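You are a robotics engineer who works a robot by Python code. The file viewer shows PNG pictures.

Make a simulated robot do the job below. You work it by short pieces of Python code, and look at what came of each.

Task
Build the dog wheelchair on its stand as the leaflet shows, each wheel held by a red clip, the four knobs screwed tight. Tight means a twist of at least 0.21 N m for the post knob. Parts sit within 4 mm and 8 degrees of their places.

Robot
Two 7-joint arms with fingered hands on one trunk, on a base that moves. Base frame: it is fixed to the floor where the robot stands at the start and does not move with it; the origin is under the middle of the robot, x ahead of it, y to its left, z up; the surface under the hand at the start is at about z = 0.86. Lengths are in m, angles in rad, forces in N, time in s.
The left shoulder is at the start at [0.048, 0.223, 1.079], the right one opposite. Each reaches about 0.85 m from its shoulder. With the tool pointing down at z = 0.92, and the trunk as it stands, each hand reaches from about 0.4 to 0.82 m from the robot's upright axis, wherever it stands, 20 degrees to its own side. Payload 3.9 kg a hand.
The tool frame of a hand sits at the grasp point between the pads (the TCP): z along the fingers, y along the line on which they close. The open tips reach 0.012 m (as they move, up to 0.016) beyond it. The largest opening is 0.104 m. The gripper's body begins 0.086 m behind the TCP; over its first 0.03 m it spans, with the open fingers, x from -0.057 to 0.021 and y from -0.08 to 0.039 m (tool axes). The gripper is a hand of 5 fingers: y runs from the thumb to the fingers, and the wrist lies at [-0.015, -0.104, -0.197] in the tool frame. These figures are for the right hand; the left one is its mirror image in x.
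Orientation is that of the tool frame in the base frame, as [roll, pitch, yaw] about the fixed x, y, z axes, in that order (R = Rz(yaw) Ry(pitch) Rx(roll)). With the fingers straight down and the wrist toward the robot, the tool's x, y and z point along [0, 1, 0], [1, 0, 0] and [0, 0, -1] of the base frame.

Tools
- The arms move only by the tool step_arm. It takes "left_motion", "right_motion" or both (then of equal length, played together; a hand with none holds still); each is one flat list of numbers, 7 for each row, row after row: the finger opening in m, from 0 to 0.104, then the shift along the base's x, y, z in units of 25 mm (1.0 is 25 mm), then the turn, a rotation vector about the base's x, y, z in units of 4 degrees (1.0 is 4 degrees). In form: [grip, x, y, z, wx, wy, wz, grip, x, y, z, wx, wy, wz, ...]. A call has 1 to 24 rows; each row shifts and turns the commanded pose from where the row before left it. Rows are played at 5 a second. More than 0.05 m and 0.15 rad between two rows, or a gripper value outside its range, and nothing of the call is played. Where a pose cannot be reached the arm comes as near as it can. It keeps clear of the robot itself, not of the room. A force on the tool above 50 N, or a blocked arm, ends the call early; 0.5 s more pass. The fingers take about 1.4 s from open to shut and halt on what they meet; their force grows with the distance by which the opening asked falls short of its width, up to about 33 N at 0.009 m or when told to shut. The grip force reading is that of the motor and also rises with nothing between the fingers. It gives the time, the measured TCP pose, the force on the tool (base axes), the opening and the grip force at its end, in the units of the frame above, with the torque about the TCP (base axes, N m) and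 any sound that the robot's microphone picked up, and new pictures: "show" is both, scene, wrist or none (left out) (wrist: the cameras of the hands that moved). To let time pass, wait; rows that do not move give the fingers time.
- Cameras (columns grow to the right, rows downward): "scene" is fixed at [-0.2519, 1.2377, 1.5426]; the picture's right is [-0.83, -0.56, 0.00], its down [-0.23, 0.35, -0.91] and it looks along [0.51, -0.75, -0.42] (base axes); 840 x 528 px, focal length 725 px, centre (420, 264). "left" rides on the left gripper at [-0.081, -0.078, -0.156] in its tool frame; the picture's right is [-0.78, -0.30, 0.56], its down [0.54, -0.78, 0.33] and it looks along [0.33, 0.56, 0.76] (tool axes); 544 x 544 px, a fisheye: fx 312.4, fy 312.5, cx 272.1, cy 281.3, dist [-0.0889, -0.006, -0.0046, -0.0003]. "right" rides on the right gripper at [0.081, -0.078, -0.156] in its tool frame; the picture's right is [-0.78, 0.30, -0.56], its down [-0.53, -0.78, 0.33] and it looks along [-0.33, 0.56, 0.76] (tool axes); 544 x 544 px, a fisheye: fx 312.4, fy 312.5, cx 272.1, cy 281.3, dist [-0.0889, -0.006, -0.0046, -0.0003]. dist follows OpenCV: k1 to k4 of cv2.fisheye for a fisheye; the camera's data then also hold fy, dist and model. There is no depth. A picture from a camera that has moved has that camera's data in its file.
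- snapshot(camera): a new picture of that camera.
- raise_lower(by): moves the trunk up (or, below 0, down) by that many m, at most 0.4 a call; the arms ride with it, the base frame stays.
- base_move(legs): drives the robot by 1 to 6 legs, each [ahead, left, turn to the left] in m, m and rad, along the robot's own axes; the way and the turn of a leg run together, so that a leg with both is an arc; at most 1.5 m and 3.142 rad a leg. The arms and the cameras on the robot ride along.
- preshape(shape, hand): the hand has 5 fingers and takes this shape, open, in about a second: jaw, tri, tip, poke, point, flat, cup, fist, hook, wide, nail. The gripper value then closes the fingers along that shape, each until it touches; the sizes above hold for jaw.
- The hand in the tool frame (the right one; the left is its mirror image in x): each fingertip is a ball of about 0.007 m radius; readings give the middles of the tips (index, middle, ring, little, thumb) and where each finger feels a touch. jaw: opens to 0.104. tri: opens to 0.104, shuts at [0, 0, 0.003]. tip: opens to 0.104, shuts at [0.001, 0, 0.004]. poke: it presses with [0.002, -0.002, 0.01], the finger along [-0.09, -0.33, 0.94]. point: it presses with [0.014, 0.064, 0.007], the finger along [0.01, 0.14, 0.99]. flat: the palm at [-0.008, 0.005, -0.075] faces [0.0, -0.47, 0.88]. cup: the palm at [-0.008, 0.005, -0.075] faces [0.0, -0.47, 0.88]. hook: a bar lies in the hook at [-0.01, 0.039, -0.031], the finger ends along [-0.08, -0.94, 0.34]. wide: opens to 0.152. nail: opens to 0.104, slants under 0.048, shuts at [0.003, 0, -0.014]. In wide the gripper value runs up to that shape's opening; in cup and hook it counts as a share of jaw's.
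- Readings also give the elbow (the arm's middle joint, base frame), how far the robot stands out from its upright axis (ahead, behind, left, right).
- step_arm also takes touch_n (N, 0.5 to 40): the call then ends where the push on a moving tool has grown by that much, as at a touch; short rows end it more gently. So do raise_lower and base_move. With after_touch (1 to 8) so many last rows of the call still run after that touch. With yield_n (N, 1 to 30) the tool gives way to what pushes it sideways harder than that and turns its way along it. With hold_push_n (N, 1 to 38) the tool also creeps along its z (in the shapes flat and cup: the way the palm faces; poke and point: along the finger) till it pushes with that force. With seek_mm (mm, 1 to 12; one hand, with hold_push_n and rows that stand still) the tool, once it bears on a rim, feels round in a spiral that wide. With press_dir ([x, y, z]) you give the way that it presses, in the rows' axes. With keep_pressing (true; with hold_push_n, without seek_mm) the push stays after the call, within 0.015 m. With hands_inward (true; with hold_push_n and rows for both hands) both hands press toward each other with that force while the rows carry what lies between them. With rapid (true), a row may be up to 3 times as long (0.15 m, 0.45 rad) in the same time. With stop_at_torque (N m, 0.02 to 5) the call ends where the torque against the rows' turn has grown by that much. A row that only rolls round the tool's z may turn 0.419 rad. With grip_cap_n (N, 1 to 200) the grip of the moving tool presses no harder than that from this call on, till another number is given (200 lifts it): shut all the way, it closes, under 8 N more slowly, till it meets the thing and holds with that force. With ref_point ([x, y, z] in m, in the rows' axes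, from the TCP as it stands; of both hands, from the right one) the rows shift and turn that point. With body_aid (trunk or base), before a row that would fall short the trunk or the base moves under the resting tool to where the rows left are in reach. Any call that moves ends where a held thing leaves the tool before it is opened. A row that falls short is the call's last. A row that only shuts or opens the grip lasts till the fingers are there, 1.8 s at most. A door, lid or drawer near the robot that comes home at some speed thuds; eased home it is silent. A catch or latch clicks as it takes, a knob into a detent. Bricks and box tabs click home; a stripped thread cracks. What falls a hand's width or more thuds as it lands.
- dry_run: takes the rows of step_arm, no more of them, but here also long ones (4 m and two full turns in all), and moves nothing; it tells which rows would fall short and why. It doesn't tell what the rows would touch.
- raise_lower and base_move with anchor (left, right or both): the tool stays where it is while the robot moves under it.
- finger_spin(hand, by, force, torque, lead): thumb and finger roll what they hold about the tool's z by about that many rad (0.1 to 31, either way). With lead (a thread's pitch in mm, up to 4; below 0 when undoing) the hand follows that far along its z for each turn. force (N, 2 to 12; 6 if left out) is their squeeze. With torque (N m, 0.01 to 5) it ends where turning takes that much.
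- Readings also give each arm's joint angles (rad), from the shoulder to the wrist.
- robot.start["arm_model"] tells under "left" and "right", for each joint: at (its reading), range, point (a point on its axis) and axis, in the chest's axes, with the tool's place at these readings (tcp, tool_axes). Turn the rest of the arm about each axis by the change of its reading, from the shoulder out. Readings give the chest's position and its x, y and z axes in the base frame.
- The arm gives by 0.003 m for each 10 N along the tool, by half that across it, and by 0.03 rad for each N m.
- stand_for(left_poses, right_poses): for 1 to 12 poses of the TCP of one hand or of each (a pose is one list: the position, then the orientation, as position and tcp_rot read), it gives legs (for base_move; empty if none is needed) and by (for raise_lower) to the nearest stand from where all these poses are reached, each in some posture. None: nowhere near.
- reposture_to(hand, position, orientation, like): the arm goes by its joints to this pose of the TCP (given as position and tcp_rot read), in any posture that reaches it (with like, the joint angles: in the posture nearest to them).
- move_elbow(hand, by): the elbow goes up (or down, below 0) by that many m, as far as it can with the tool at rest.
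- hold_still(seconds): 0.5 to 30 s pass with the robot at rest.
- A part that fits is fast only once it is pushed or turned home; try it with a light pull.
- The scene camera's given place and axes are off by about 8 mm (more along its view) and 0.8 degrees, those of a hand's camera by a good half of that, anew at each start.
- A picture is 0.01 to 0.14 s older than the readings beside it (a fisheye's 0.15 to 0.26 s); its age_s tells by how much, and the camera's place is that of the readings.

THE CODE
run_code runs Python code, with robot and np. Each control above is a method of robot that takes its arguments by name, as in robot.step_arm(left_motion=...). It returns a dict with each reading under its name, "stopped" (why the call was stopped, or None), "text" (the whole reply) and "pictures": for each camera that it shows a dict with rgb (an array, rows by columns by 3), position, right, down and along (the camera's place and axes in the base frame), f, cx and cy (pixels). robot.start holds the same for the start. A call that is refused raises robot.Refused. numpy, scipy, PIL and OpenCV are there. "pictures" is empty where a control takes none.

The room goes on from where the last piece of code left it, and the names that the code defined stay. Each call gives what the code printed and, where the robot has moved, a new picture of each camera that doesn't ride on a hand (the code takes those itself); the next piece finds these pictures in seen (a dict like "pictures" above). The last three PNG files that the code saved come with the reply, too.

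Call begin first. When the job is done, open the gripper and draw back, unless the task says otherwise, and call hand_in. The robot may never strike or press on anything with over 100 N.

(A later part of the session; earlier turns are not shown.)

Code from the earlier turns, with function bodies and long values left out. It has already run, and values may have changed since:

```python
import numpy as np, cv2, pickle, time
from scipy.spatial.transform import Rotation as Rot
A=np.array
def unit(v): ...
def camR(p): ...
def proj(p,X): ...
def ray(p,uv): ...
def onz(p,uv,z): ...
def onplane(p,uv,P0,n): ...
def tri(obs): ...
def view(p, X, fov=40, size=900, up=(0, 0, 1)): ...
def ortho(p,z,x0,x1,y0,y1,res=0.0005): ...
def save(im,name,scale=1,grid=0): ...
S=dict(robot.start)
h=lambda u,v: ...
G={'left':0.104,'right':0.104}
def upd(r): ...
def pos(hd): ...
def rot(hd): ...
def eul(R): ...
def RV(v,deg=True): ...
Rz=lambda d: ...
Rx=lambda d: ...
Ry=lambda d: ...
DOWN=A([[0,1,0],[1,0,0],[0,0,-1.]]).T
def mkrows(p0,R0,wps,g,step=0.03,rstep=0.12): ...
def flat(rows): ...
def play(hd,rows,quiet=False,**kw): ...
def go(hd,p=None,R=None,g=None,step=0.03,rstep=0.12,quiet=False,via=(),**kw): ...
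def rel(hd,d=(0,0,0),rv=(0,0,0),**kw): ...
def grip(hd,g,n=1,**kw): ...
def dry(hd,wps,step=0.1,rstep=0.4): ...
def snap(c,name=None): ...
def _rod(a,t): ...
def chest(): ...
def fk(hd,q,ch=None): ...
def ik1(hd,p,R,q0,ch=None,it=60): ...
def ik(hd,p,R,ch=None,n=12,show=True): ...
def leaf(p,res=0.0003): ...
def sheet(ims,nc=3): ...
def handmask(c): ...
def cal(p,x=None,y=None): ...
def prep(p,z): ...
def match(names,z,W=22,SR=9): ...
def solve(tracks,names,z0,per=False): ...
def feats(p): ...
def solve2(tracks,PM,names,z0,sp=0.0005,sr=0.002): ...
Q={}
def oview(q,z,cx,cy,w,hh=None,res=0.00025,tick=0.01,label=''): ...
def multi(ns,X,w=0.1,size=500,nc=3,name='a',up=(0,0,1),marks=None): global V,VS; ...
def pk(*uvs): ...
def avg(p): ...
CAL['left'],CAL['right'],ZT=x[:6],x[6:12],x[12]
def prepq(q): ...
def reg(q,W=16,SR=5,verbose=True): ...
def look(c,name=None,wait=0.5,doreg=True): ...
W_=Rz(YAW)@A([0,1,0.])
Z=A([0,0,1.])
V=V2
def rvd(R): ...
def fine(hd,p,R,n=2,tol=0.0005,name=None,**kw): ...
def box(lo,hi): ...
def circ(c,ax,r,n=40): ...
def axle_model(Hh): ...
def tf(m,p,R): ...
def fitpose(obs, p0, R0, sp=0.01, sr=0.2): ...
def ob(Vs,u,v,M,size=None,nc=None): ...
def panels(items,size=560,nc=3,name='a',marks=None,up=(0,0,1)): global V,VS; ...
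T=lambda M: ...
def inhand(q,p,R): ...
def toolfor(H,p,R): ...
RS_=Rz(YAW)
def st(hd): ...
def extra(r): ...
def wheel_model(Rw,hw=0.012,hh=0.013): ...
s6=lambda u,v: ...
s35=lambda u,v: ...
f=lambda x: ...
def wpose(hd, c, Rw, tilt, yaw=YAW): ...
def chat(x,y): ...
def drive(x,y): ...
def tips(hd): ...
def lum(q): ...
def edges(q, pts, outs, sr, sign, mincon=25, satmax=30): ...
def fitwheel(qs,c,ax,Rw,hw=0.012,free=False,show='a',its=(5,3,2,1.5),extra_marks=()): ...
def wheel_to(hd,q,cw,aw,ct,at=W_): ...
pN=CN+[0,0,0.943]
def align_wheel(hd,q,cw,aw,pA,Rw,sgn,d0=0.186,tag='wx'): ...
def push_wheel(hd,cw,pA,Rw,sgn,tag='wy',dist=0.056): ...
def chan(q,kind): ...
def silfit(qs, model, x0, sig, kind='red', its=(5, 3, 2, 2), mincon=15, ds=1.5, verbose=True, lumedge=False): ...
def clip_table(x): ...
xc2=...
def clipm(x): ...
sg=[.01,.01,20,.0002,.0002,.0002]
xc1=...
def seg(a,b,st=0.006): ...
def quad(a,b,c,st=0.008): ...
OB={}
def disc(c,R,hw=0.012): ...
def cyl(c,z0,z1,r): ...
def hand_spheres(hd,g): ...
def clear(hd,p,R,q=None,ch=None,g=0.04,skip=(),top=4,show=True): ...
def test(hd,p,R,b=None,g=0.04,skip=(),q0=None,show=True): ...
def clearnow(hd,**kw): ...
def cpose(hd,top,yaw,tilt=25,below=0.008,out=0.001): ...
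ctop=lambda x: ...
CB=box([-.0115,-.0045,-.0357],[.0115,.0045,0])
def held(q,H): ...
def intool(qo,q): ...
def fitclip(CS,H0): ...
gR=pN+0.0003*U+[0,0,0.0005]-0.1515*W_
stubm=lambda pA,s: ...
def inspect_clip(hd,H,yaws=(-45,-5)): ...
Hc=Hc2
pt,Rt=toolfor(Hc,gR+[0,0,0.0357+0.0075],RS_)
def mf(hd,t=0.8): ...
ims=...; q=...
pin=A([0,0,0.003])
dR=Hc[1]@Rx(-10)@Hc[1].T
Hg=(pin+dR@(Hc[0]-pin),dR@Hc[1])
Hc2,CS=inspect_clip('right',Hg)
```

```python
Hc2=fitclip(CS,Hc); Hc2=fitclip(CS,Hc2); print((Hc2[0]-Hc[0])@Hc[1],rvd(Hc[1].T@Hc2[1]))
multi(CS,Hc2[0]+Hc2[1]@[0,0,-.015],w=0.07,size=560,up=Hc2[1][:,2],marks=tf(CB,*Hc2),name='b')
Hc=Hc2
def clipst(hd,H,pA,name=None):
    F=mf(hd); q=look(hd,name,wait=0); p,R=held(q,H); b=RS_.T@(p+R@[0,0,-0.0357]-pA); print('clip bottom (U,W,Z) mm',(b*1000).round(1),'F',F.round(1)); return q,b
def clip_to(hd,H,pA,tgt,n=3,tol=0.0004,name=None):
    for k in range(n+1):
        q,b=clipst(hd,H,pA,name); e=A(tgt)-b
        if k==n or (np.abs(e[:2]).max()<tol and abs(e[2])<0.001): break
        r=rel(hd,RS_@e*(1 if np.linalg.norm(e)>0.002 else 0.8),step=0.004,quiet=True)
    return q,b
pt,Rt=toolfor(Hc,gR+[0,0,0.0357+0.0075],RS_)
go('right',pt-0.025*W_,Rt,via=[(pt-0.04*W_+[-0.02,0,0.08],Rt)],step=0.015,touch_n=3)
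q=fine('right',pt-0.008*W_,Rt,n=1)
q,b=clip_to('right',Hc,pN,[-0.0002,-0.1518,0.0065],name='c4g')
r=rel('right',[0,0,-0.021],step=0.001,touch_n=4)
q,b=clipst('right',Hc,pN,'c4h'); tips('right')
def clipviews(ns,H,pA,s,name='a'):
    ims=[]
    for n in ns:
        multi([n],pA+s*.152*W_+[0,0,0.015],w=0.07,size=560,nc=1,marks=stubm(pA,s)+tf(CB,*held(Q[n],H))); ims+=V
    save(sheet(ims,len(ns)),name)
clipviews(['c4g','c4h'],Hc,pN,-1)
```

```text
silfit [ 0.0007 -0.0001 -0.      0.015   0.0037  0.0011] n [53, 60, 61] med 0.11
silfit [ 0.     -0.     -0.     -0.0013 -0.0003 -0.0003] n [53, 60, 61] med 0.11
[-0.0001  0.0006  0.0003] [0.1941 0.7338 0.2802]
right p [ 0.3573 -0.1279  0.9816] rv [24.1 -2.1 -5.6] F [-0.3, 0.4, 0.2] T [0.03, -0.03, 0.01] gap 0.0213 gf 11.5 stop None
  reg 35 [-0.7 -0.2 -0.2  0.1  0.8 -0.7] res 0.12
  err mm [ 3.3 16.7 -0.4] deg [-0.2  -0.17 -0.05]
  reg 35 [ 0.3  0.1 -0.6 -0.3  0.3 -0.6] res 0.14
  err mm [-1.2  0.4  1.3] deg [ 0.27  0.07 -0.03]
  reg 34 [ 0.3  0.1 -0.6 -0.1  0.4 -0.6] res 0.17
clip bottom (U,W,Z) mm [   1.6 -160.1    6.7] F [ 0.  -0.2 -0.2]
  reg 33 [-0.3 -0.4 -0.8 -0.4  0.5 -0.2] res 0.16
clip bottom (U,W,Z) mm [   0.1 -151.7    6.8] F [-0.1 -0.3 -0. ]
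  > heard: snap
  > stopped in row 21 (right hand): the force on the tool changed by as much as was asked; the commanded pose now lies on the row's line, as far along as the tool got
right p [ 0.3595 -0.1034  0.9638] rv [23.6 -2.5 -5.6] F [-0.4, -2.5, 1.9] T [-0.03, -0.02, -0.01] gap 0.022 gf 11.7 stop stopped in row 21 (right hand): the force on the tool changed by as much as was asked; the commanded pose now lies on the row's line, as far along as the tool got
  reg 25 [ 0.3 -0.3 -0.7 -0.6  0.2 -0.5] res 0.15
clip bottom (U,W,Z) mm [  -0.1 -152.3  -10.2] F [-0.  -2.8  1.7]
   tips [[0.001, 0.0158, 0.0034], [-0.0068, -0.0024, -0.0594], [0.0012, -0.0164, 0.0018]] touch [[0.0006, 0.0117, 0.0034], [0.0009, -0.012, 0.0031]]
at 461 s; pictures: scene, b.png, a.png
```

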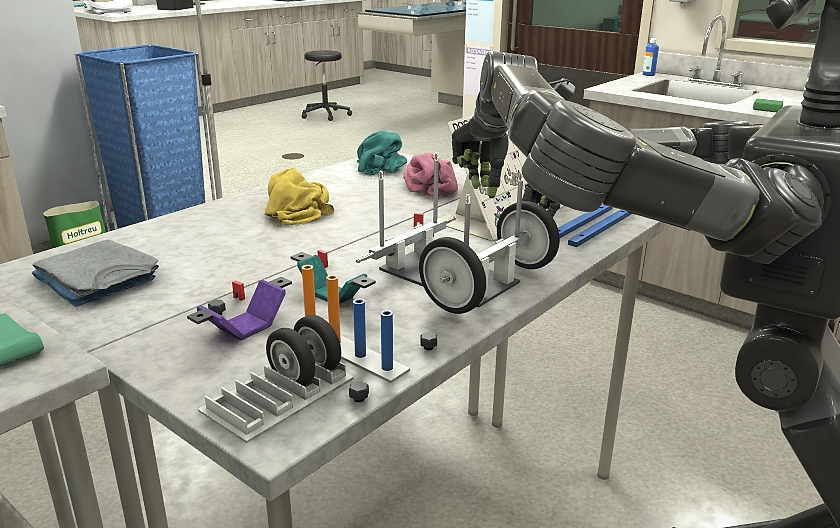

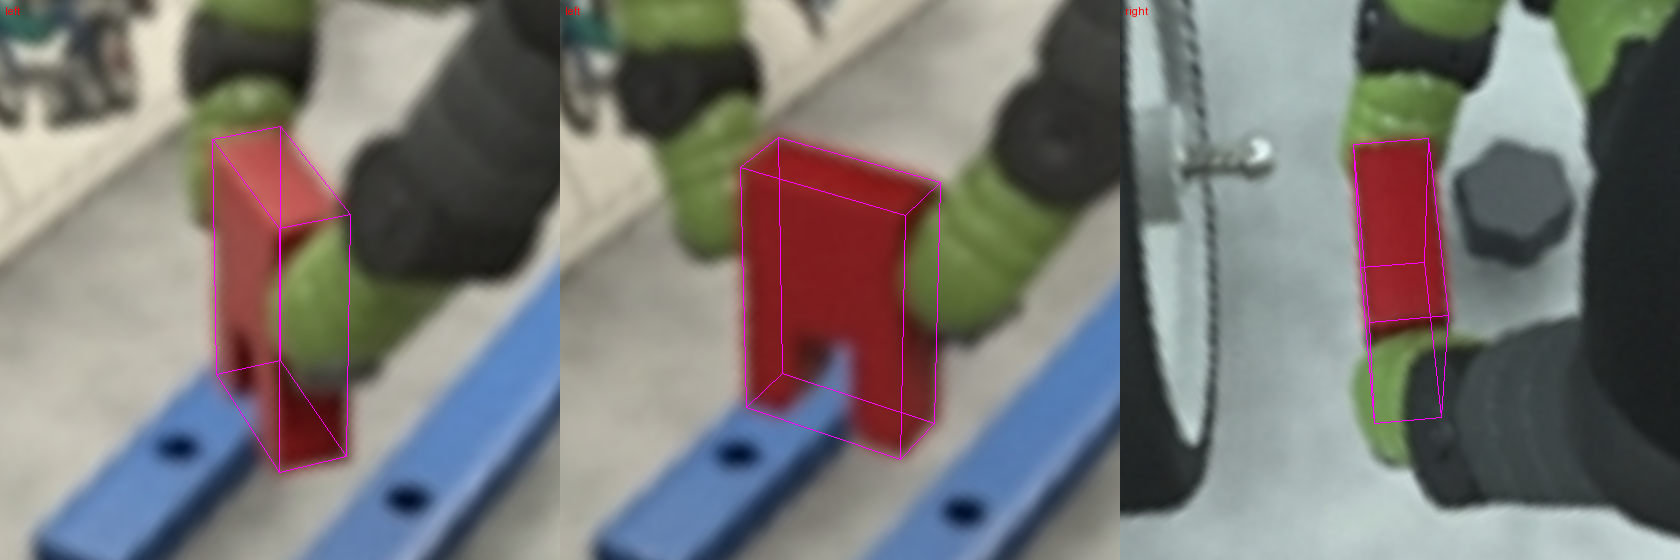

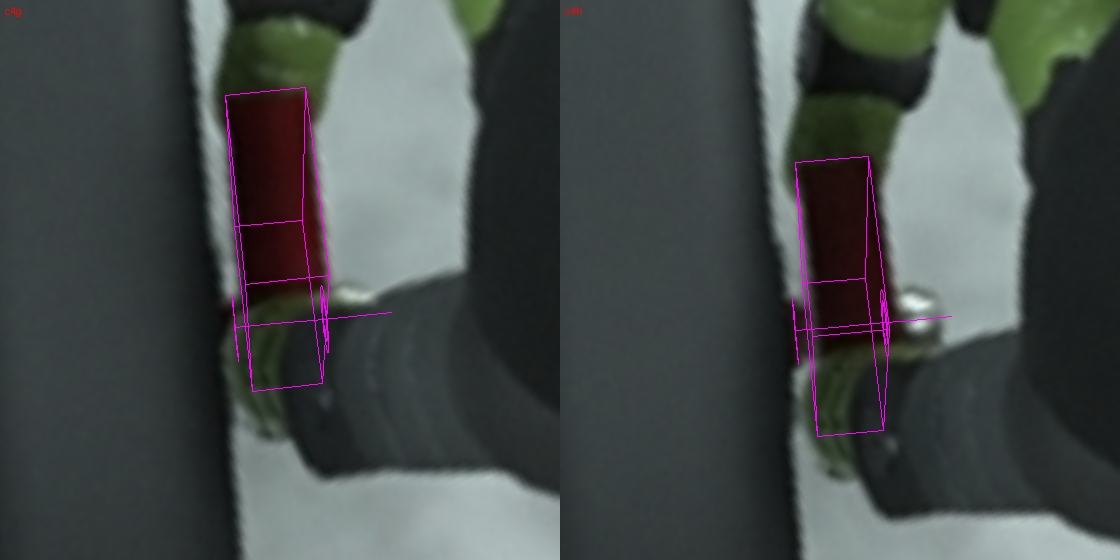

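```python
rel('right',-0.001*W_+[0,0,0.001],quiet=True); clipst('right',Hc,pN)
rel('right',[0,0,0.0015],quiet=True); clipst('right',Hc,pN)
rel('right',[0,0,-0.0015],quiet=True); clipst('right',Hc,pN)
grip('right',0.038)
rel('right',-0.03*W_+[0,0,0.02],step=0.008,touch_n=3)
q=look('right','c4j')
rel('right',-0.04*W_+[-0.0,0,0.05],step=0.015,touch_n=3)
q=look('right','c4k')
multi(['c4j','c4k'],pN-.152*W_,w=0.09,size=700,nc=2,marks=stubm(pN,-1))
```

```text
reg 25 [ 0.3 -0.3 -0.7 -0.6  0.   0.2] res 0.11
clip bottom (U,W,Z) mm [  -0.3 -152.5   -9.8] F [ 0.2 -1.9 -0.7]
  reg 27 [ 0.1  0.7 -0.5  0.   0.3  0.3] res 0.12
clip bottom (U,W,Z) mm [  -0.5 -152.6   -8.3] F [ 0.3 -1.  -1.5]
  reg 26 [-0.4 -0.2 -0.4 -0.3  0.5 -0.1] res 0.16
clip bottom (U,W,Z) mm [  -0.5 -152.4   -9.3] F [ 0.3 -1.  -0.3]
right p [ 0.3592 -0.1021  0.9648] rv [23.6 -2.5 -5.5] F [-0.2, 0.1, -0.9] T [0.05, 0.03, -0.01] gap 0.0383 gf 0.1 stop None
right p [ 0.3573 -0.1343  0.9826] rv [23.6 -2.5 -5.5] F [-0.5, -0.3, 0.0] T [-0.01, 0.03, 0.03] gap 0.0383 gf 0.1 stop None
  reg 36 [-0.6 -0.5 -0.5 -0.2  0.8 -0.7] res 0.12
right p [ 0.3535 -0.1736  1.0334] rv [23.6 -2.5 -5.5] F [-0.3, 0.1, 0.1] T [-0.01, -0.02, -0.01] gap 0.0383 gf 0.1 stop None
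  reg 85 [ 0.4 -0.4 -0.8 -0.7  0.9 -0.8] res 0.11
at 472 s; pictures: scene, a.png
```

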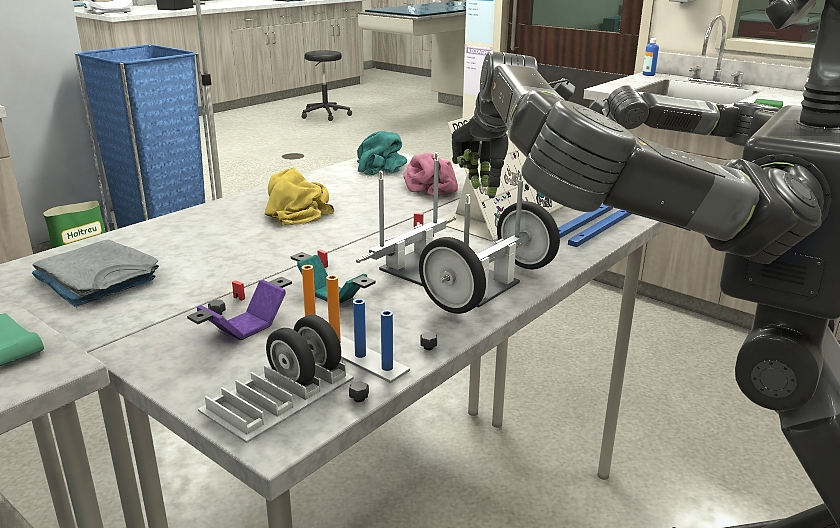

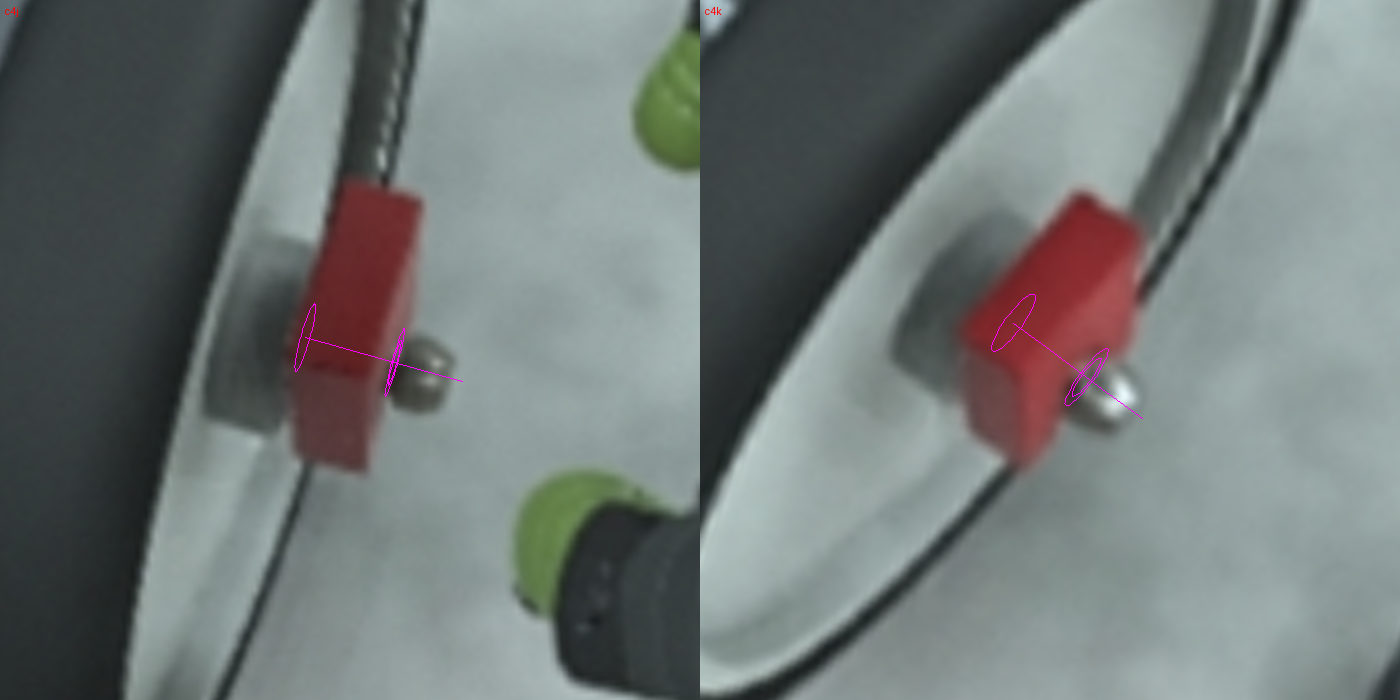

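```python
go('right',[0.33,-0.22,1.17],Rz(0)@DOWN,quiet=True)
multi(['LS0','LS3','LS4','RS1','RS2','RS3'],[0.635,0.257,0.89],w=0.26,size=560,up=(1,0,0)); V1=V
multi(['LS5','LS6','LS7','LS8','RS1','RS4'],[0.69,0.47,0.89],w=0.26,size=560,up=(1,0,0),name='b'); V2=V
```

```text
at 473 s; pictures: scene, a.png, b.png
```

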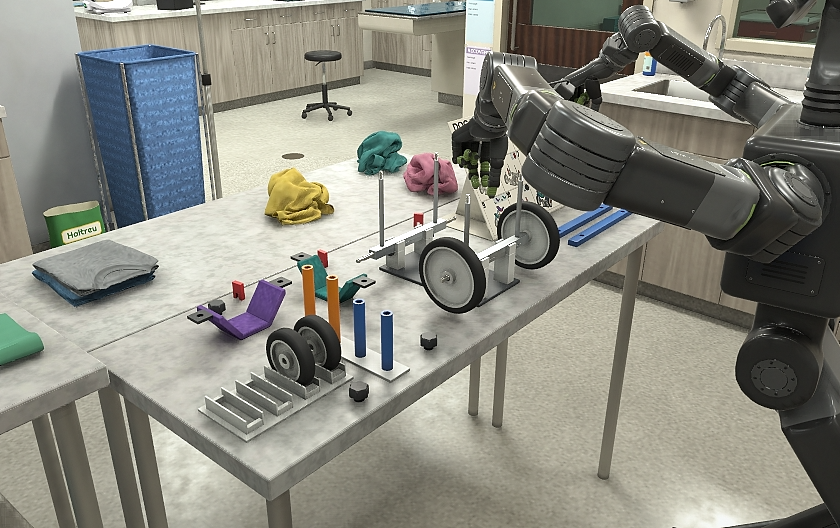

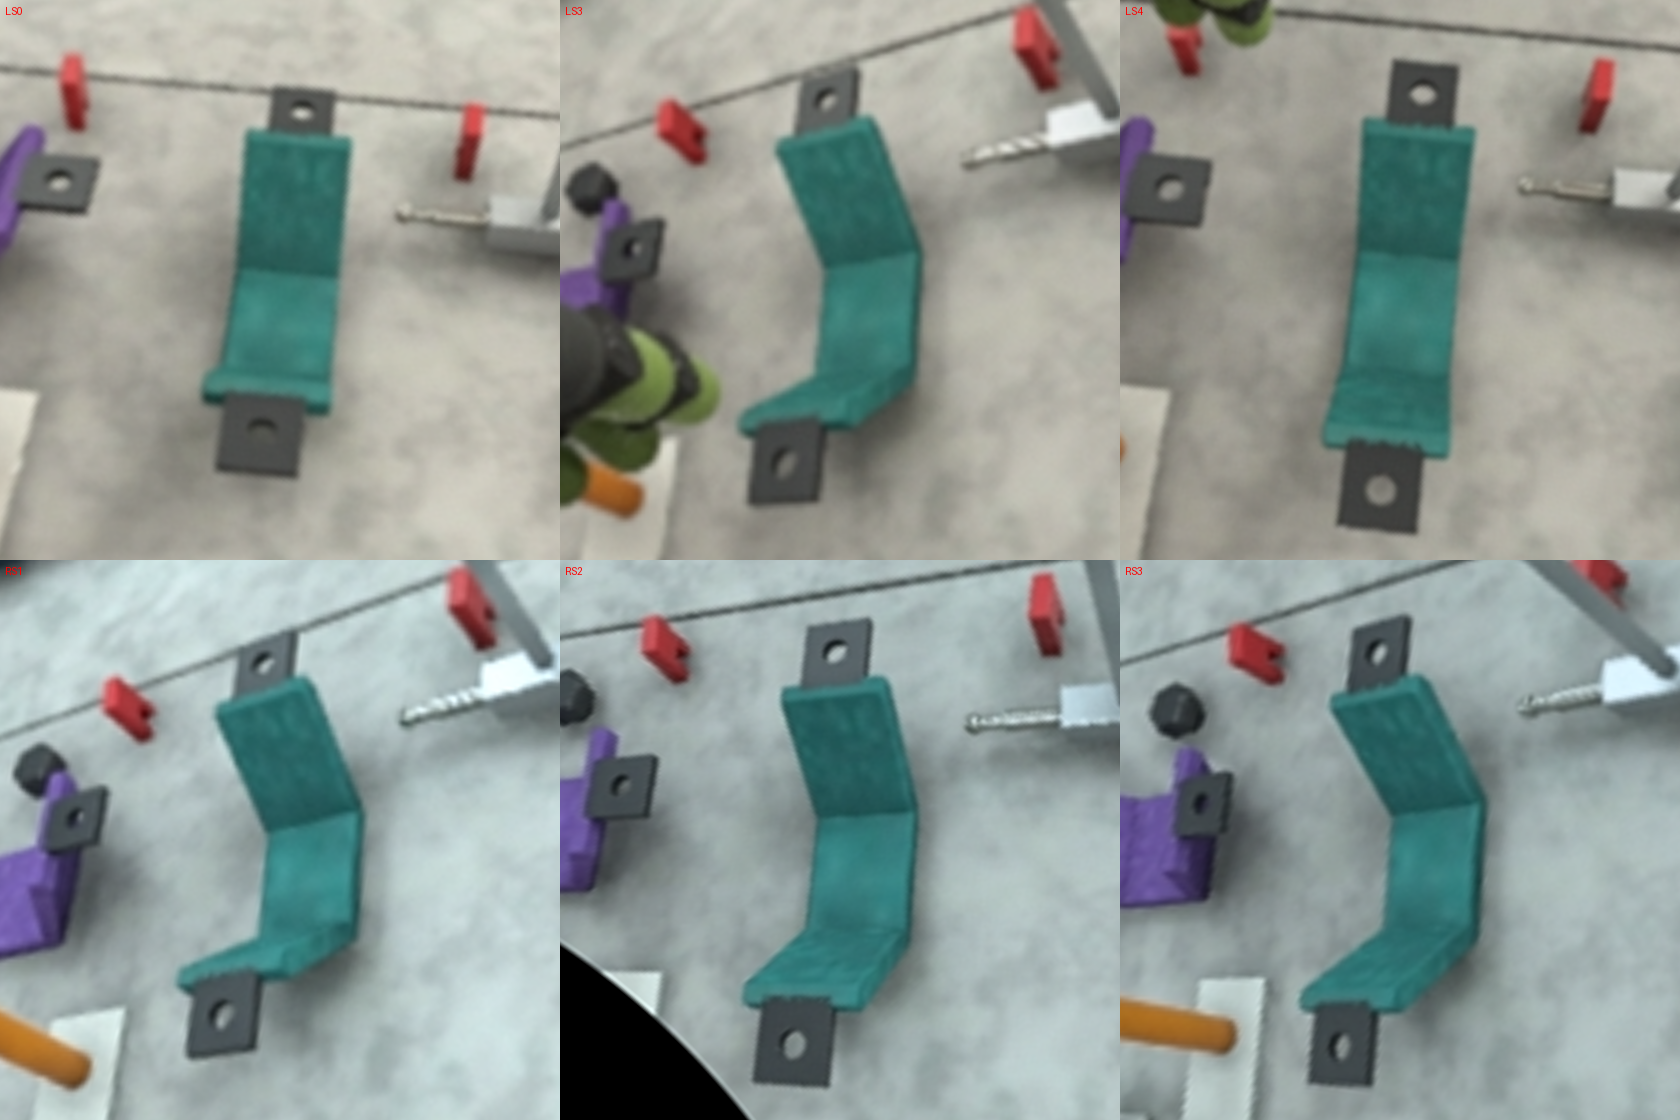

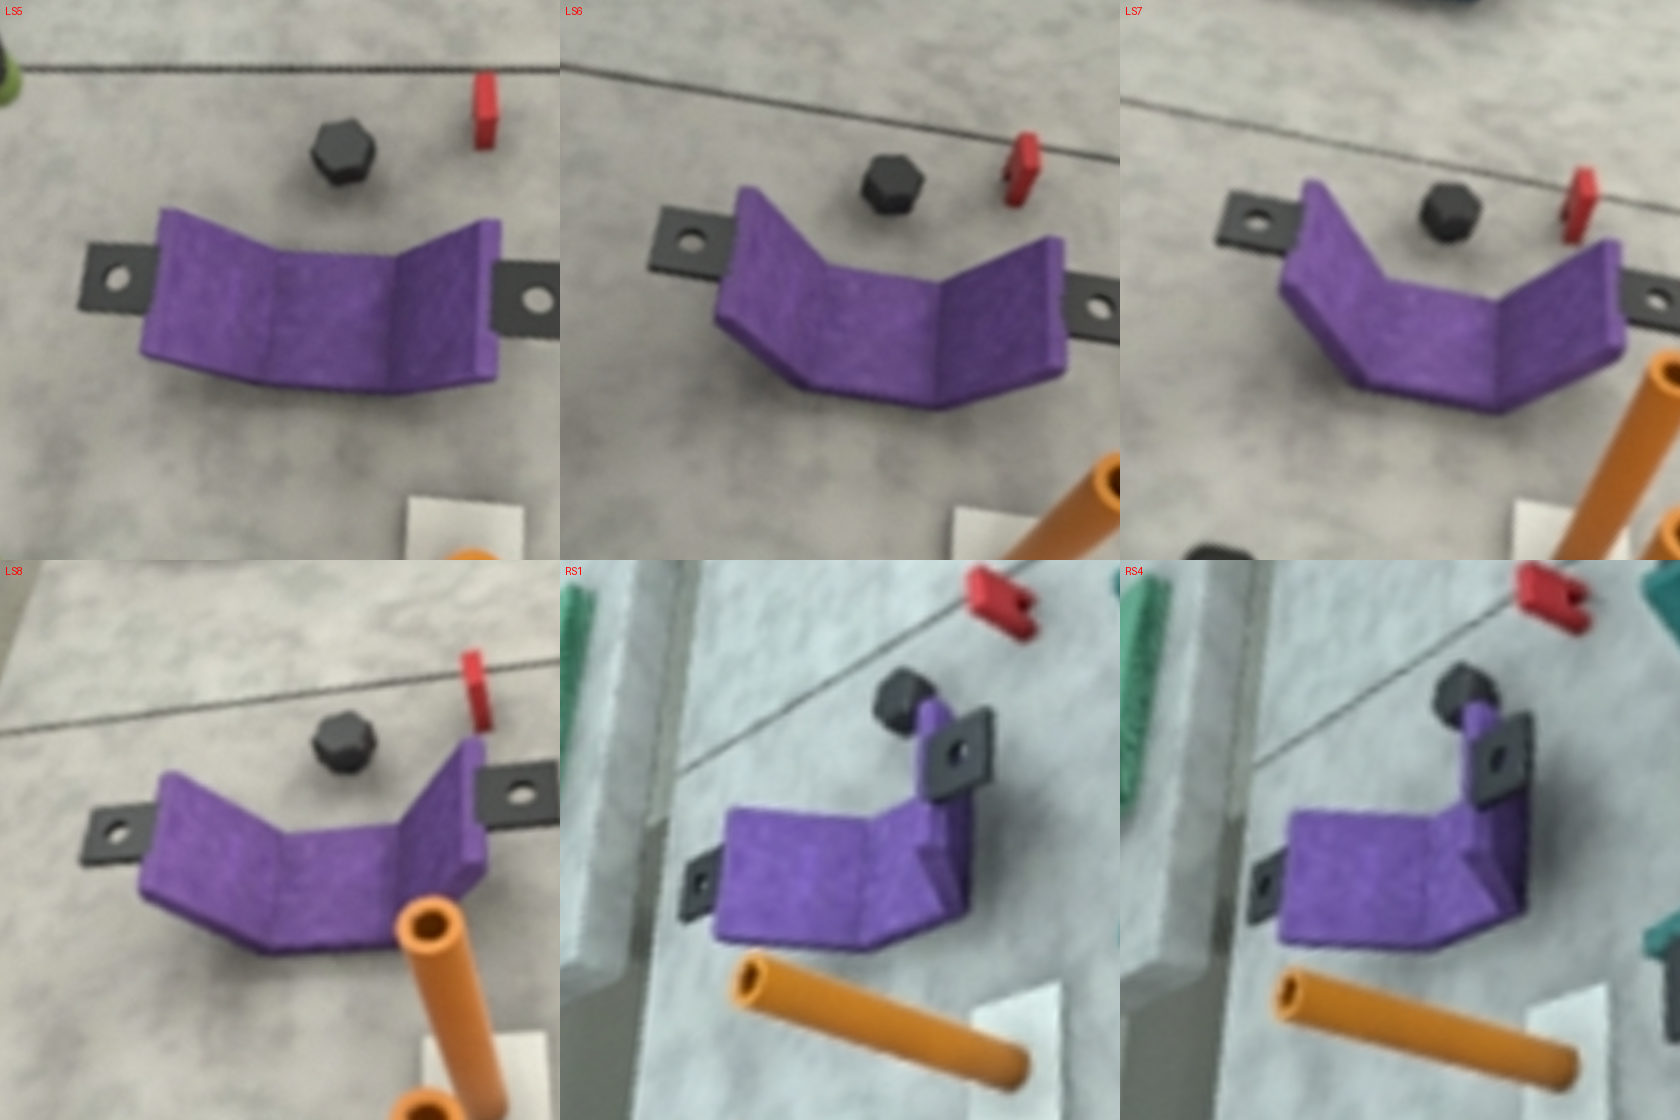

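```python
V=V1; print('teal')
t1=pk((302,110),(826,99),(1423,92),(263,662),(835,651),(1378,651)); t2=pk((262,431),(784,462),(1381,490),(222,1016),(794,1044),(1340,1046))
pk((248,129),(778,147),(1364,119),(216,708),(783,689),(1331,697)); pk((350,137),(872,117),(1474,128),(306,677),(886,677),(1421,675))
pk((238,268),(826,266),(1356,252),(268,833),(818,818),(1393,816)); pk((338,275),(917,253),(1457,259),(358,808),(912,811),(1479,803))
V=V2; print('purple')
u1=pk((117,277),(691,241),(1257,220),(117,831),(701,882),(1264,885)); u2=pk((538,300),(1100,308),(1658,300),(522,793),(958,750),(1498,757))
pk((278,250),(827,262),(1385,277),(286,833)); pk((266,381),(808,383),(1362,378),(272,946)); pk((398,256),(941,282),(1497,299),(397,824)); pk((393,389),(937,402),(1496,404))
kk=pk((344,148),(893,178),(1451,206),(344,735))
print(np.linalg.norm(t1-t2),np.linalg.norm(u1-u2),(t1+t2)/2,(u1+u2)/2,np.degrees(np.arctan2((t1-t2)[1],(t1-t2)[0])),np.degrees(np.arctan2(*(u1-u2)[:2])))
def sling_pts(a,b,w):
    c=(a+b)/2; e=unit((a-b)*[1,1,0]); n=np.cross(Z,e); c0=A([c[0],c[1],ZT+0.008]); out=[]
    for s in(-1,1):
        out+=[quad(c0-n*w/2,c0+n*w/2,c0-n*w/2+s*.028*e),quad(c0-n*w/2+s*.028*e,c0+n*w/2+s*.028*e,c-n*w/2+s*.073*e+[0,0,0.002]),quad(c-n*.016+s*.073*e,c+n*.016+s*.073*e,c-n*.016+s*.106*e)]
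    return np.vstack(out)
OB['teal']=sling_pts(t1,t2,0.05); OB['purple']=sling_pts(u1,u2,0.066); del OB['clip4']
for tl in(25,20):
    test('left',*cpose('left',ctop(xc2),xc2[2],tl),b=(0.06,0.05),skip=['clip2'])
    test('left',*cpose('left',ctop(xc1),xc1[2],tl),b=(0.08,0.25),skip=['clip1'])
    test('right',*cpose('right',ctop(xc1),xc1[2],tl),b=(0.08,0.45),skip=['clip1'],q0=[1.3,.2,-1.3,.8,1.5,-.8,0])
```

```text
teal
[0.7166 0.2469 0.9206] [0.2, 0.4, 0.7, 0.6, 0.5, 0.8]
[0.5369 0.2646 0.9213] [1.6, 0.9, 1.0, 2.0, 1.2, 0.6]
[0.7009 0.2736 0.9211] [2.3, 5.2, 1.7, 1.4, 2.5, 1.0]
[0.6984 0.2237 0.9188] [2.9, 1.5, 0.8, 1.5, 1.4, 1.0]
[0.6579 0.2775 0.8692] [0.7, 2.9, 2.9, 0.2, 0.5, 0.9]
[0.6541 0.228  0.8675] [2.9, 2.6, 1.1, 2.4, 1.4, 1.7]
purple
[0.6855 0.5382 0.9212] [1.1, 0.7, 1.2, 0.6, 1.0, 1.5]
[0.667 0.359 0.921] [2.1, 2.0, 1.1, 1.1, 4.1, 2.6]
[0.7127 0.4738 0.868 ] [1.9, 1.2, 0.4, 1.5]
[0.6485 0.4816 0.8652] [2.3, 0.5, 3.9, 2.2]
[0.7058 0.417  0.8686] [2.5, 1.3, 1.8, 2.3]
[0.6419 0.4212 0.8662] [0.9, 0.1, 0.9]
[0.7624 0.4402 0.876 ] [1.3, 0.6, 0.9, 1.3]
0.18063880479887773 0.18009543469189115 [0.6268 0.2558 0.9209] [0.6763 0.4486 0.9211] -5.645427521537548 5.899421474307757
left [0.7411 0.1574 0.8888] (0.06, 0.05) q [ 1.28  0.35 -1.38  0.76  1.62 -0.7   0.21] err 0.000 margin 0.72 elbow [0.37 0.37 1.11]
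   clear [(0.011, 'teal', 'finger'), (0.018, 'table', 'finger'), (0.037, 'postfl', 'cam'), (0.064, 'tube1', 'fore')]
left [0.7749 0.3732 0.8888] (0.08, 0.25) q [ 1.31  0.38 -1.47  0.81  1.45 -0.62  0.56] err 0.000 margin 0.78 elbow [0.39 0.58 1.12]
   clear [(0.018, 'table', 'finger'), (0.022, 'purple', 'finger'), (0.025, 'knob3', 'finger'), (0.081, 'tube0', 'fore')]
right [0.775  0.3687 0.8888] (0.08, 0.45) q [ 1.24  0.28 -1.27  0.77  1.27 -0.7   0.56] err 0.000 margin 0.69 elbow [0.4  0.15 1.1 ]
   clear [(-0.059, 'postnl', 'upper'), (0.01, 'wnl', 'upper'), (0.018, 'table', 'finger'), (0.026, 'purple', 'finger')]
left [0.7411 0.1572 0.8889] (0.06, 0.05) q [ 1.31  0.35 -1.45  0.8   1.52 -0.7   0.32] err 0.000 margin 0.75 elbow [0.38 0.37 1.12]
   clear [(0.012, 'teal', 'finger'), (0.018, 'table', 'finger'), (0.025, 'postfl', 'cam'), (0.074, 'axles', 'hand')]
left [0.7749 0.373  0.8889] (0.08, 0.25) q [ 1.33  0.36 -1.5   0.83  1.34 -0.67  0.64] err 0.000 margin 0.76 elbow [0.4  0.57 1.13]
   clear [(0.018, 'table', 'finger'), (0.021, 'purple', 'hand'), (0.03, 'knob3', 'finger'), (0.077, 'tube0', 'fore')]
right [0.775  0.3689 0.8889] (0.08, 0.45) q [ 1.27  0.27 -1.32  0.78  1.18 -0.74  0.62] err 0.000 margin 0.67 elbow [0.4  0.16 1.11]
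   clear [(-0.049, 'postnl', 'upper'), (0.016, 'wnl', 'upper'), (0.018, 'table', 'finger'), (0.024, 'purple', 'hand')]
at 473 s; pictures: none, as the robot has not moved
```

```python
def park(hd,z=1.25):
    b=S['robot x, y, heading']; s=1 if hd=='left' else -1
    p=pos(hd); via=[([p[0],p[1],max(p[2],1.17)],None)]
    r=go(hd,[b[0]+0.42,b[1]+s*0.28,z],Rz(-s*25)@Ry(-12)@DOWN,via=via,quiet=True); print(hd,'parked',pos(hd),'elbow',S[hd+'_elbow'],r['stopped'])
def safego(hd,p,R,n=3,skip=(),minc=0.012,**kw):
    # go in n legs, checking the modelled clearance with the real arm posture before each leg
    p0,R0=pos(hd),rot(hd); rv=Rot.from_matrix(R@R0.T).as_rotvec()
    for k in range(1,n+1):
        pk_,Rk=p0+(A(p)-p0)*k/n,RV(rv*k/n,False)@R0
        qq=A(S[hd+'_joint angles'])
        for j in(0.5,1.0):
            pj=pos(hd)+(pk_-pos(hd))*j; Rj=RV(rv*(k-1+j)/n,False)@R0
            qq,err,mar,_=ik1(hd,pj,Rj,qq,it=12); c=clear(hd,pj,Rj,qq,g=G[hd],skip=skip,show=False)
            big=[x for x in c if x[2]!='finger']
            if err>0.003 or c[0][0]<-0.002 or (big and big[0][0]<minc): print('NOT GOING',k,err,c[:4]); raise RuntimeError('clearance')
        r=go(hd,pk_,Rk,quiet=True,**kw)
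        if r['stopped']: raise RuntimeError(r['stopped'])
    st(hd); print('   elbow',S[hd+'_elbow'],A(S[hd+'_joint angles']).round(2),c[:4])
park('left'); park('right')
upd(robot.preshape(shape='tip',hand='left')); grip('left',0.036,quiet=True,grip_cap_n=12)
drive(0.08,0.25)
pc,Rc=cpose('left',ctop(xc1),xc1[2],out=0)
safego('left',pc+[-0.02,0,0.2],Rc)
look('left','c1z')
safego('left',pc+[0,0,0.04],Rc,step=0.012,touch_n=3)
q=fine('left',pc+[0,0,0.04],Rc,name='c1a',n=1)
xc1=silfit([Q[n] for n in ['c1z','c1a','LS5','LS6','LS8','RS2']],clip_table,xc1,sg,its=(3,2,2),lumedge=True)
multi([q],ctop(xc1)+[0,0,0.01],w=0.14,size=800,nc=1,marks=clipm(xc1))
```

```text
left parked [0.272  0.324  1.2501] elbow [-0.057, 0.5744, 1.2829] None
right parked [ 0.2693 -0.2379  1.2534] elbow [-0.0078, -0.4864, 1.235] None
base [0.0749, 0.2512, 0.009] None
left p [0.75   0.3726 1.0869] rv [-24.9  -0.4   1.1] F [0.4, 0.5, 0.2] T [0.0, -0.02, 0.01] gap 0.0355 gf 0.0 stop None
   elbow [0.3836, 0.6161, 1.2754] [ 1.81  0.49 -1.85  1.12  1.73 -0.74  0.79] [(0.16, 'purple', 'finger'), (0.177, 'tube0', 'finger'), (0.182, 'clip1', 'finger'), (0.188, 'teal', 'finger')]
  reg 362 [-0.5  0.3  0.9  0.2 -0.1 -0.5] res 0.11
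left p [0.775  0.3742 0.9283] rv [-25.1  -0.5   1. ] F [-0.9, 0.7, 0.1] T [0.04, 0.0, -0.01] gap 0.0355 gf 0.0 stop None
   elbow [0.3964, 0.5813, 1.1804] [ 1.51  0.39 -1.85  0.88  1.74 -0.52  0.62] [(0.026, 'clip1', 'finger'), (0.035, 'purple', 'finger'), (0.058, 'table', 'finger'), (0.061, 'knob3', 'finger')]
  reg 114 [-0.5  0.4  0.7 -0.4 -1.4 -1. ] res 0.11
  err mm [ 0.1 -2.8  0.3] deg [ 0.09  0.34 -0.08]
  reg 117 [-1.1  1.2  1.  -0.6 -1.3 -0. ] res 0.10
  err mm [ 0.1  0.1 -0.6] deg [-0.13 -0.44 -0.07]
silfit [0.7751 0.3709 0.3945 0.0231 0.0091 0.0354] n [18, 43, 40, 36, 34, 36] med 0.10
at 499 s; pictures: scene, a.png
```

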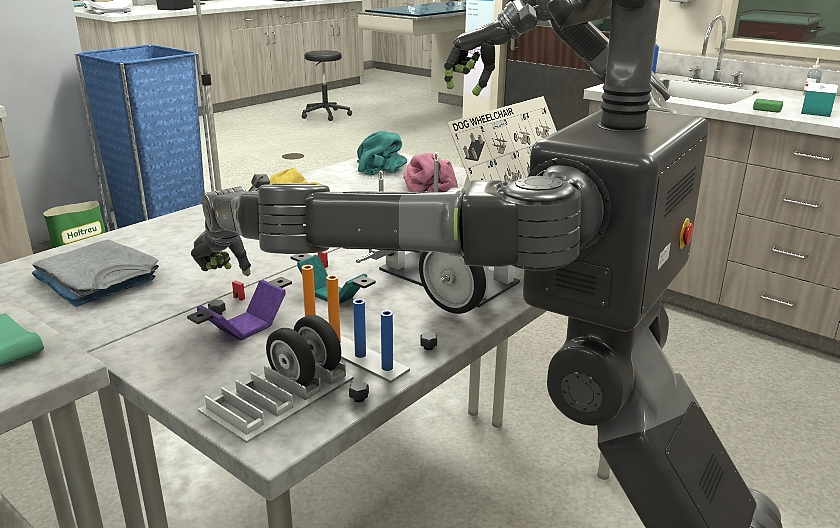

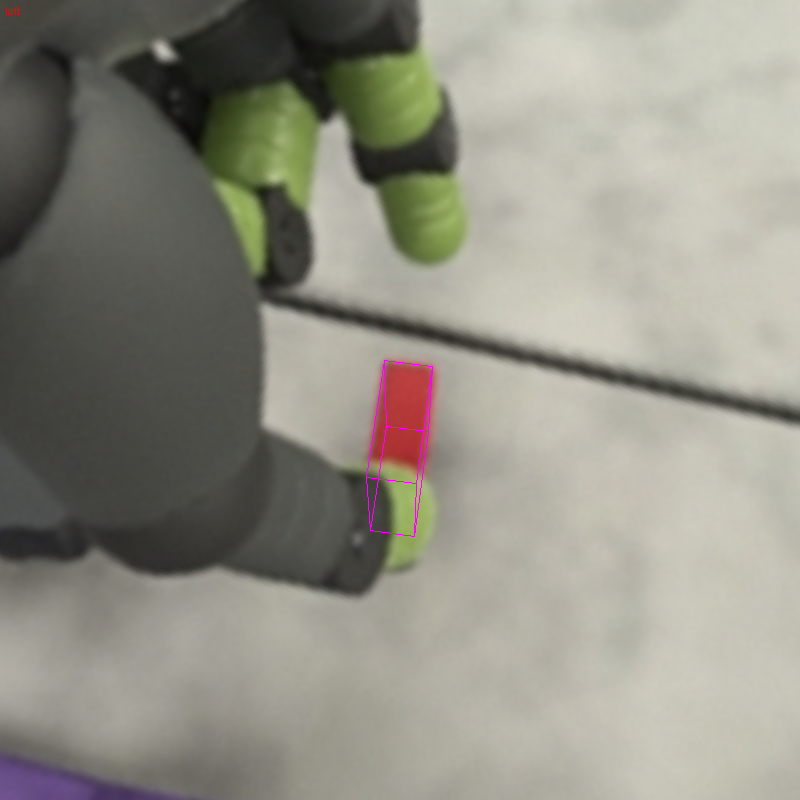

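```python
def pick_clip(hd,xc,q,tilt=25,out=0.0,tag='cx'):
    pc,Rc=cpose(hd,ctop(xc),xc[2],tilt,out=out)
    r=rel(hd,pc-q['TP']+[0,0,0.012],rvd(Rc@q['TR'].T),step=0.006,touch_n=3,quiet=True); assert not r['stopped']
    q=look(hd); r=rel(hd,pc-q['TP'],rvd(Rc@q['TR'].T),step=0.004,touch_n=3,quiet=True); assert not r['stopped']
    q=fine(hd,pc,Rc,name=tag+'b',n=1,tol=0.0007)
    grip(hd,0.0,n=3,grip_cap_n=12); tips(hd)
    rel(hd,[0,0,0.03],step=0.006); tips(hd)
    q3=look(hd,tag+'d'); H0=inhand(q,ctop(xc),Rz(xc[2])); ims=[]
    for qq in(q,q3):
        multi([qq],held(qq,H0)[0],w=0.08,size=560,nc=1,marks=tf(CB,*held(qq,H0))); ims+=V
    save(sheet(ims,2),'a'); assert 0.018<S[hd+'_finger_gap']<0.026
    return H0
H0=pick_clip('left',xc1,q,out=0.0008,tag='c1')
del OB['clip1']
rel('left',[-0.02,0,0.15],step=0.02,quiet=True)
go('left',[0.55,0.48,1.18],None,quiet=True)
drive(-0.14,0.04); tips('left')
```

```text
reg 79 [-0.6  1.1  0.5  1.1 -1.  -0.2] res 0.09
  reg 68 [-0.3  1.1  0.6  0.3 -0.9  0.2] res 0.10
  err mm [-0.6  0.3 -0.6] deg [-0.31 -0.16 -0.14]
  reg 64 [-0.1  1.8  1.4  0.1 -1.9 -0.3] res 0.09
  err mm [-0.1  0.8  0. ] deg [ 0.09  0.08 -0.12]
left p [0.775  0.3712 0.8882] rv [-25.   -0.1   0.5] F [0.5, 0.0, -0.3] T [0.03, 0.0, 0.04] gap 0.0172 gf 12.2 stop None
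   tips [[-0.0002, 0.0147, 0.0041], [0.0092, -0.0025, -0.0538], [0.0, -0.0179, 0.0031]] touch [[0.0003, 0.0104, 0.0037], [-0.0008, -0.0131, 0.0031]]
left p [0.7729 0.3703 0.9195] rv [-25.   -0.3   0.6] F [-0.6, -0.9, -0.2] T [0.0, -0.05, 0.0] gap 0.0174 gf 11.6 stop None
   tips [[-0.0003, 0.0148, 0.0047], [0.0073, -0.0019, -0.0593], [0.0, -0.0179, 0.0031]] touch [[-0.0001, 0.0105, 0.0032], [-0.0004, -0.0132, 0.0033]]
  reg 102 [ 0.5  1.5  0.4  0.5 -1.5  0.5] res 0.11
Traceback (most recent call last):
  File "code73", line 14, in <module>
    H0=pick_clip('left',xc1,q,out=0.0008,tag='c1')
  File "code73", line 12, in pick_clip
    save(sheet(ims,2),'a'); assert 0.018<S[hd+'_finger_gap']<0.026
                                   ^^^^^^^^^^^^^^^^^^^^^^^^^^^^^^^
AssertionError
at 508 s; pictures: scene, a.png
```

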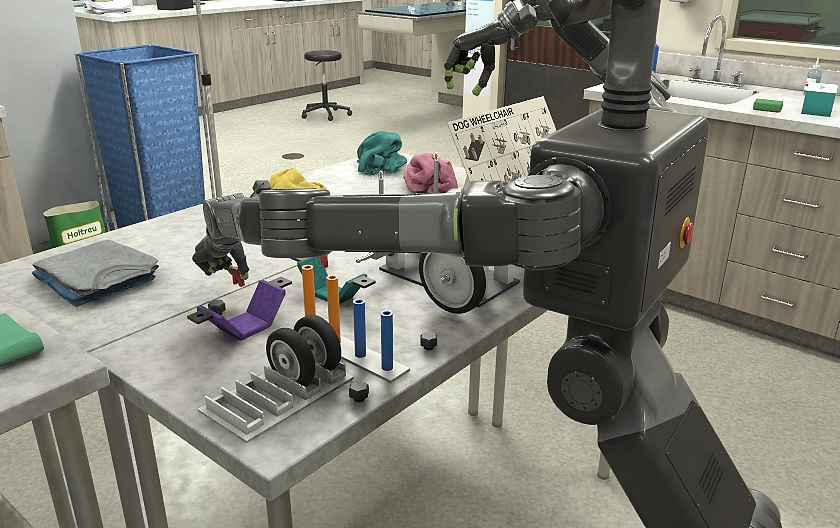

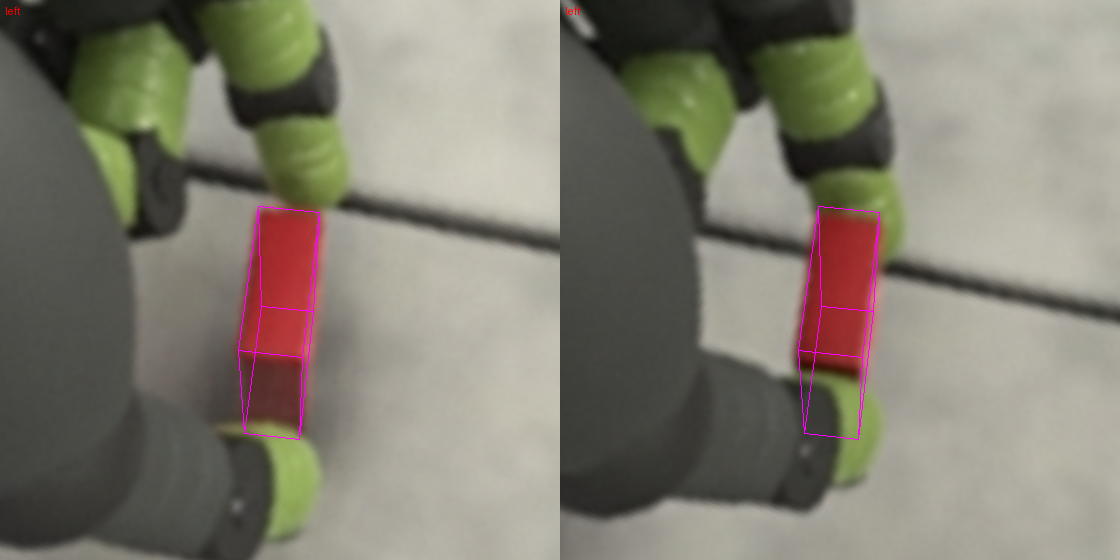

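```python
assert 0.018<S['left_finger_gap']<0.026
mir=lambda p:A([p[0]+0.01,0.12-p[1],p[2]])
test('left',*cpose('left',mir([0.275,-0.13,1.08]),35)); test('left',*cpose('left',mir([0.275,-0.13,1.08]),-5)); test('right',mir([0.285,0.07,1.07]),Rz(52)@DOWN)
Hc,CS=inspect_clip('left',H0)
```

```text
Traceback (most recent call last):
  File "code74", line 2, in <module>
    assert 0.018<S['left_finger_gap']<0.026
           ^^^^^^^^^^^^^^^^^^^^^^^^^^^^^^^^
AssertionError
at 508 s; pictures: none, as the robot has not moved
```

```python
H0=inhand(Q['c1b'],ctop(xc1),Rz(xc1[2])); H0=(H0[0]+[0,-0.0013,0],H0[1])
del OB['clip1']
rel('left',[-0.02,0,0.15],step=0.02,quiet=True)
go('left',[0.55,0.48,1.18],None,quiet=True)
drive(-0.14,0.04); tips('left')
mir=lambda p:A([p[0]+0.01,0.12-p[1],p[2]])
for a in [('left',*cpose('left',mir([0.275,-0.13,1.08]),35)),('left',*cpose('left',mir([0.275,-0.13,1.08]),-5)),('right',mir([0.285,0.07,1.07]),Rz(52)@DOWN)]:
    e,m,c=test(*a); assert e<0.002 and c[0][0]>0.03
Hc,CS=inspect_clip('left',H0)
```

```text
base [-0.1389, 0.0471, 0.012] None
   tips [[-0.0003, 0.0148, 0.0047], [0.0073, -0.0019, -0.0593], [0.0002, -0.0182, 0.003]] touch [[-0.0002, 0.0109, 0.0037], [0.0005, -0.0125, 0.0024]]
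left [0.2837 0.2519 1.0747] None q [ 1.72  1.12 -1.58  2.38  0.95 -1.44  2.05] err 0.000 margin 0.14 elbow [0.03 0.55 1.24]
   clear [(0.093, 'wnl', 'finger'), (0.134, 'postnl', 'finger'), (0.149, 'axles', 'finger'), (0.174, 'tube3', 'finger')]
left [0.2852 0.2523 1.0747] None q [ 1.64  1.29 -1.52  2.16  1.42 -0.92  1.  ] err 0.000 margin 0.36 elbow [-0.02  0.57  1.22]
   clear [(0.081, 'wnl', 'finger'), (0.116, 'postnl', 'finger'), (0.142, 'axles', 'finger'), (0.156, 'tube3', 'finger')]
right [0.295 0.05  1.07 ] None q [ 1.54  0.53 -1.34  1.91  1.3  -1.21  0.5 ] err 0.000 margin 0.60 elbow [ 0.17 -0.33  1.2 ]
   clear [(0.063, 'postnr', 'finger'), (0.076, 'postnl', 'finger'), (0.112, 'wnr', 'finger'), (0.115, 'wnl', 'finger')]
  reg 104 [-1.  -0.  -0.2  0.3 -0.3 -0.5] res 0.10
  reg 35 [-0.   0.7 -0.4 -0.3 -0.2 -0.8] res 0.11
  reg 27 [ 0.   0.4 -0.   0.1 -0.2 -0.2] res 0.11
  reg 39 [ 0.   0.6 -0.4 -0.3 -0.4 -0.9] res 0.11
silfit [-0.0009 -0.0001 -0.001  -0.0033 -0.0026  0.0183] n [57, 59, 58] med 0.18
silfit [ 0.      0.0003  0.      0.0066 -0.0015 -0.008 ] n [57, 59, 59] med 0.18
change [ 0.0001 -0.0004  0.0013] [-0.2365 -0.0803 -0.6148]
at 528 s; pictures: scene, b.png
```

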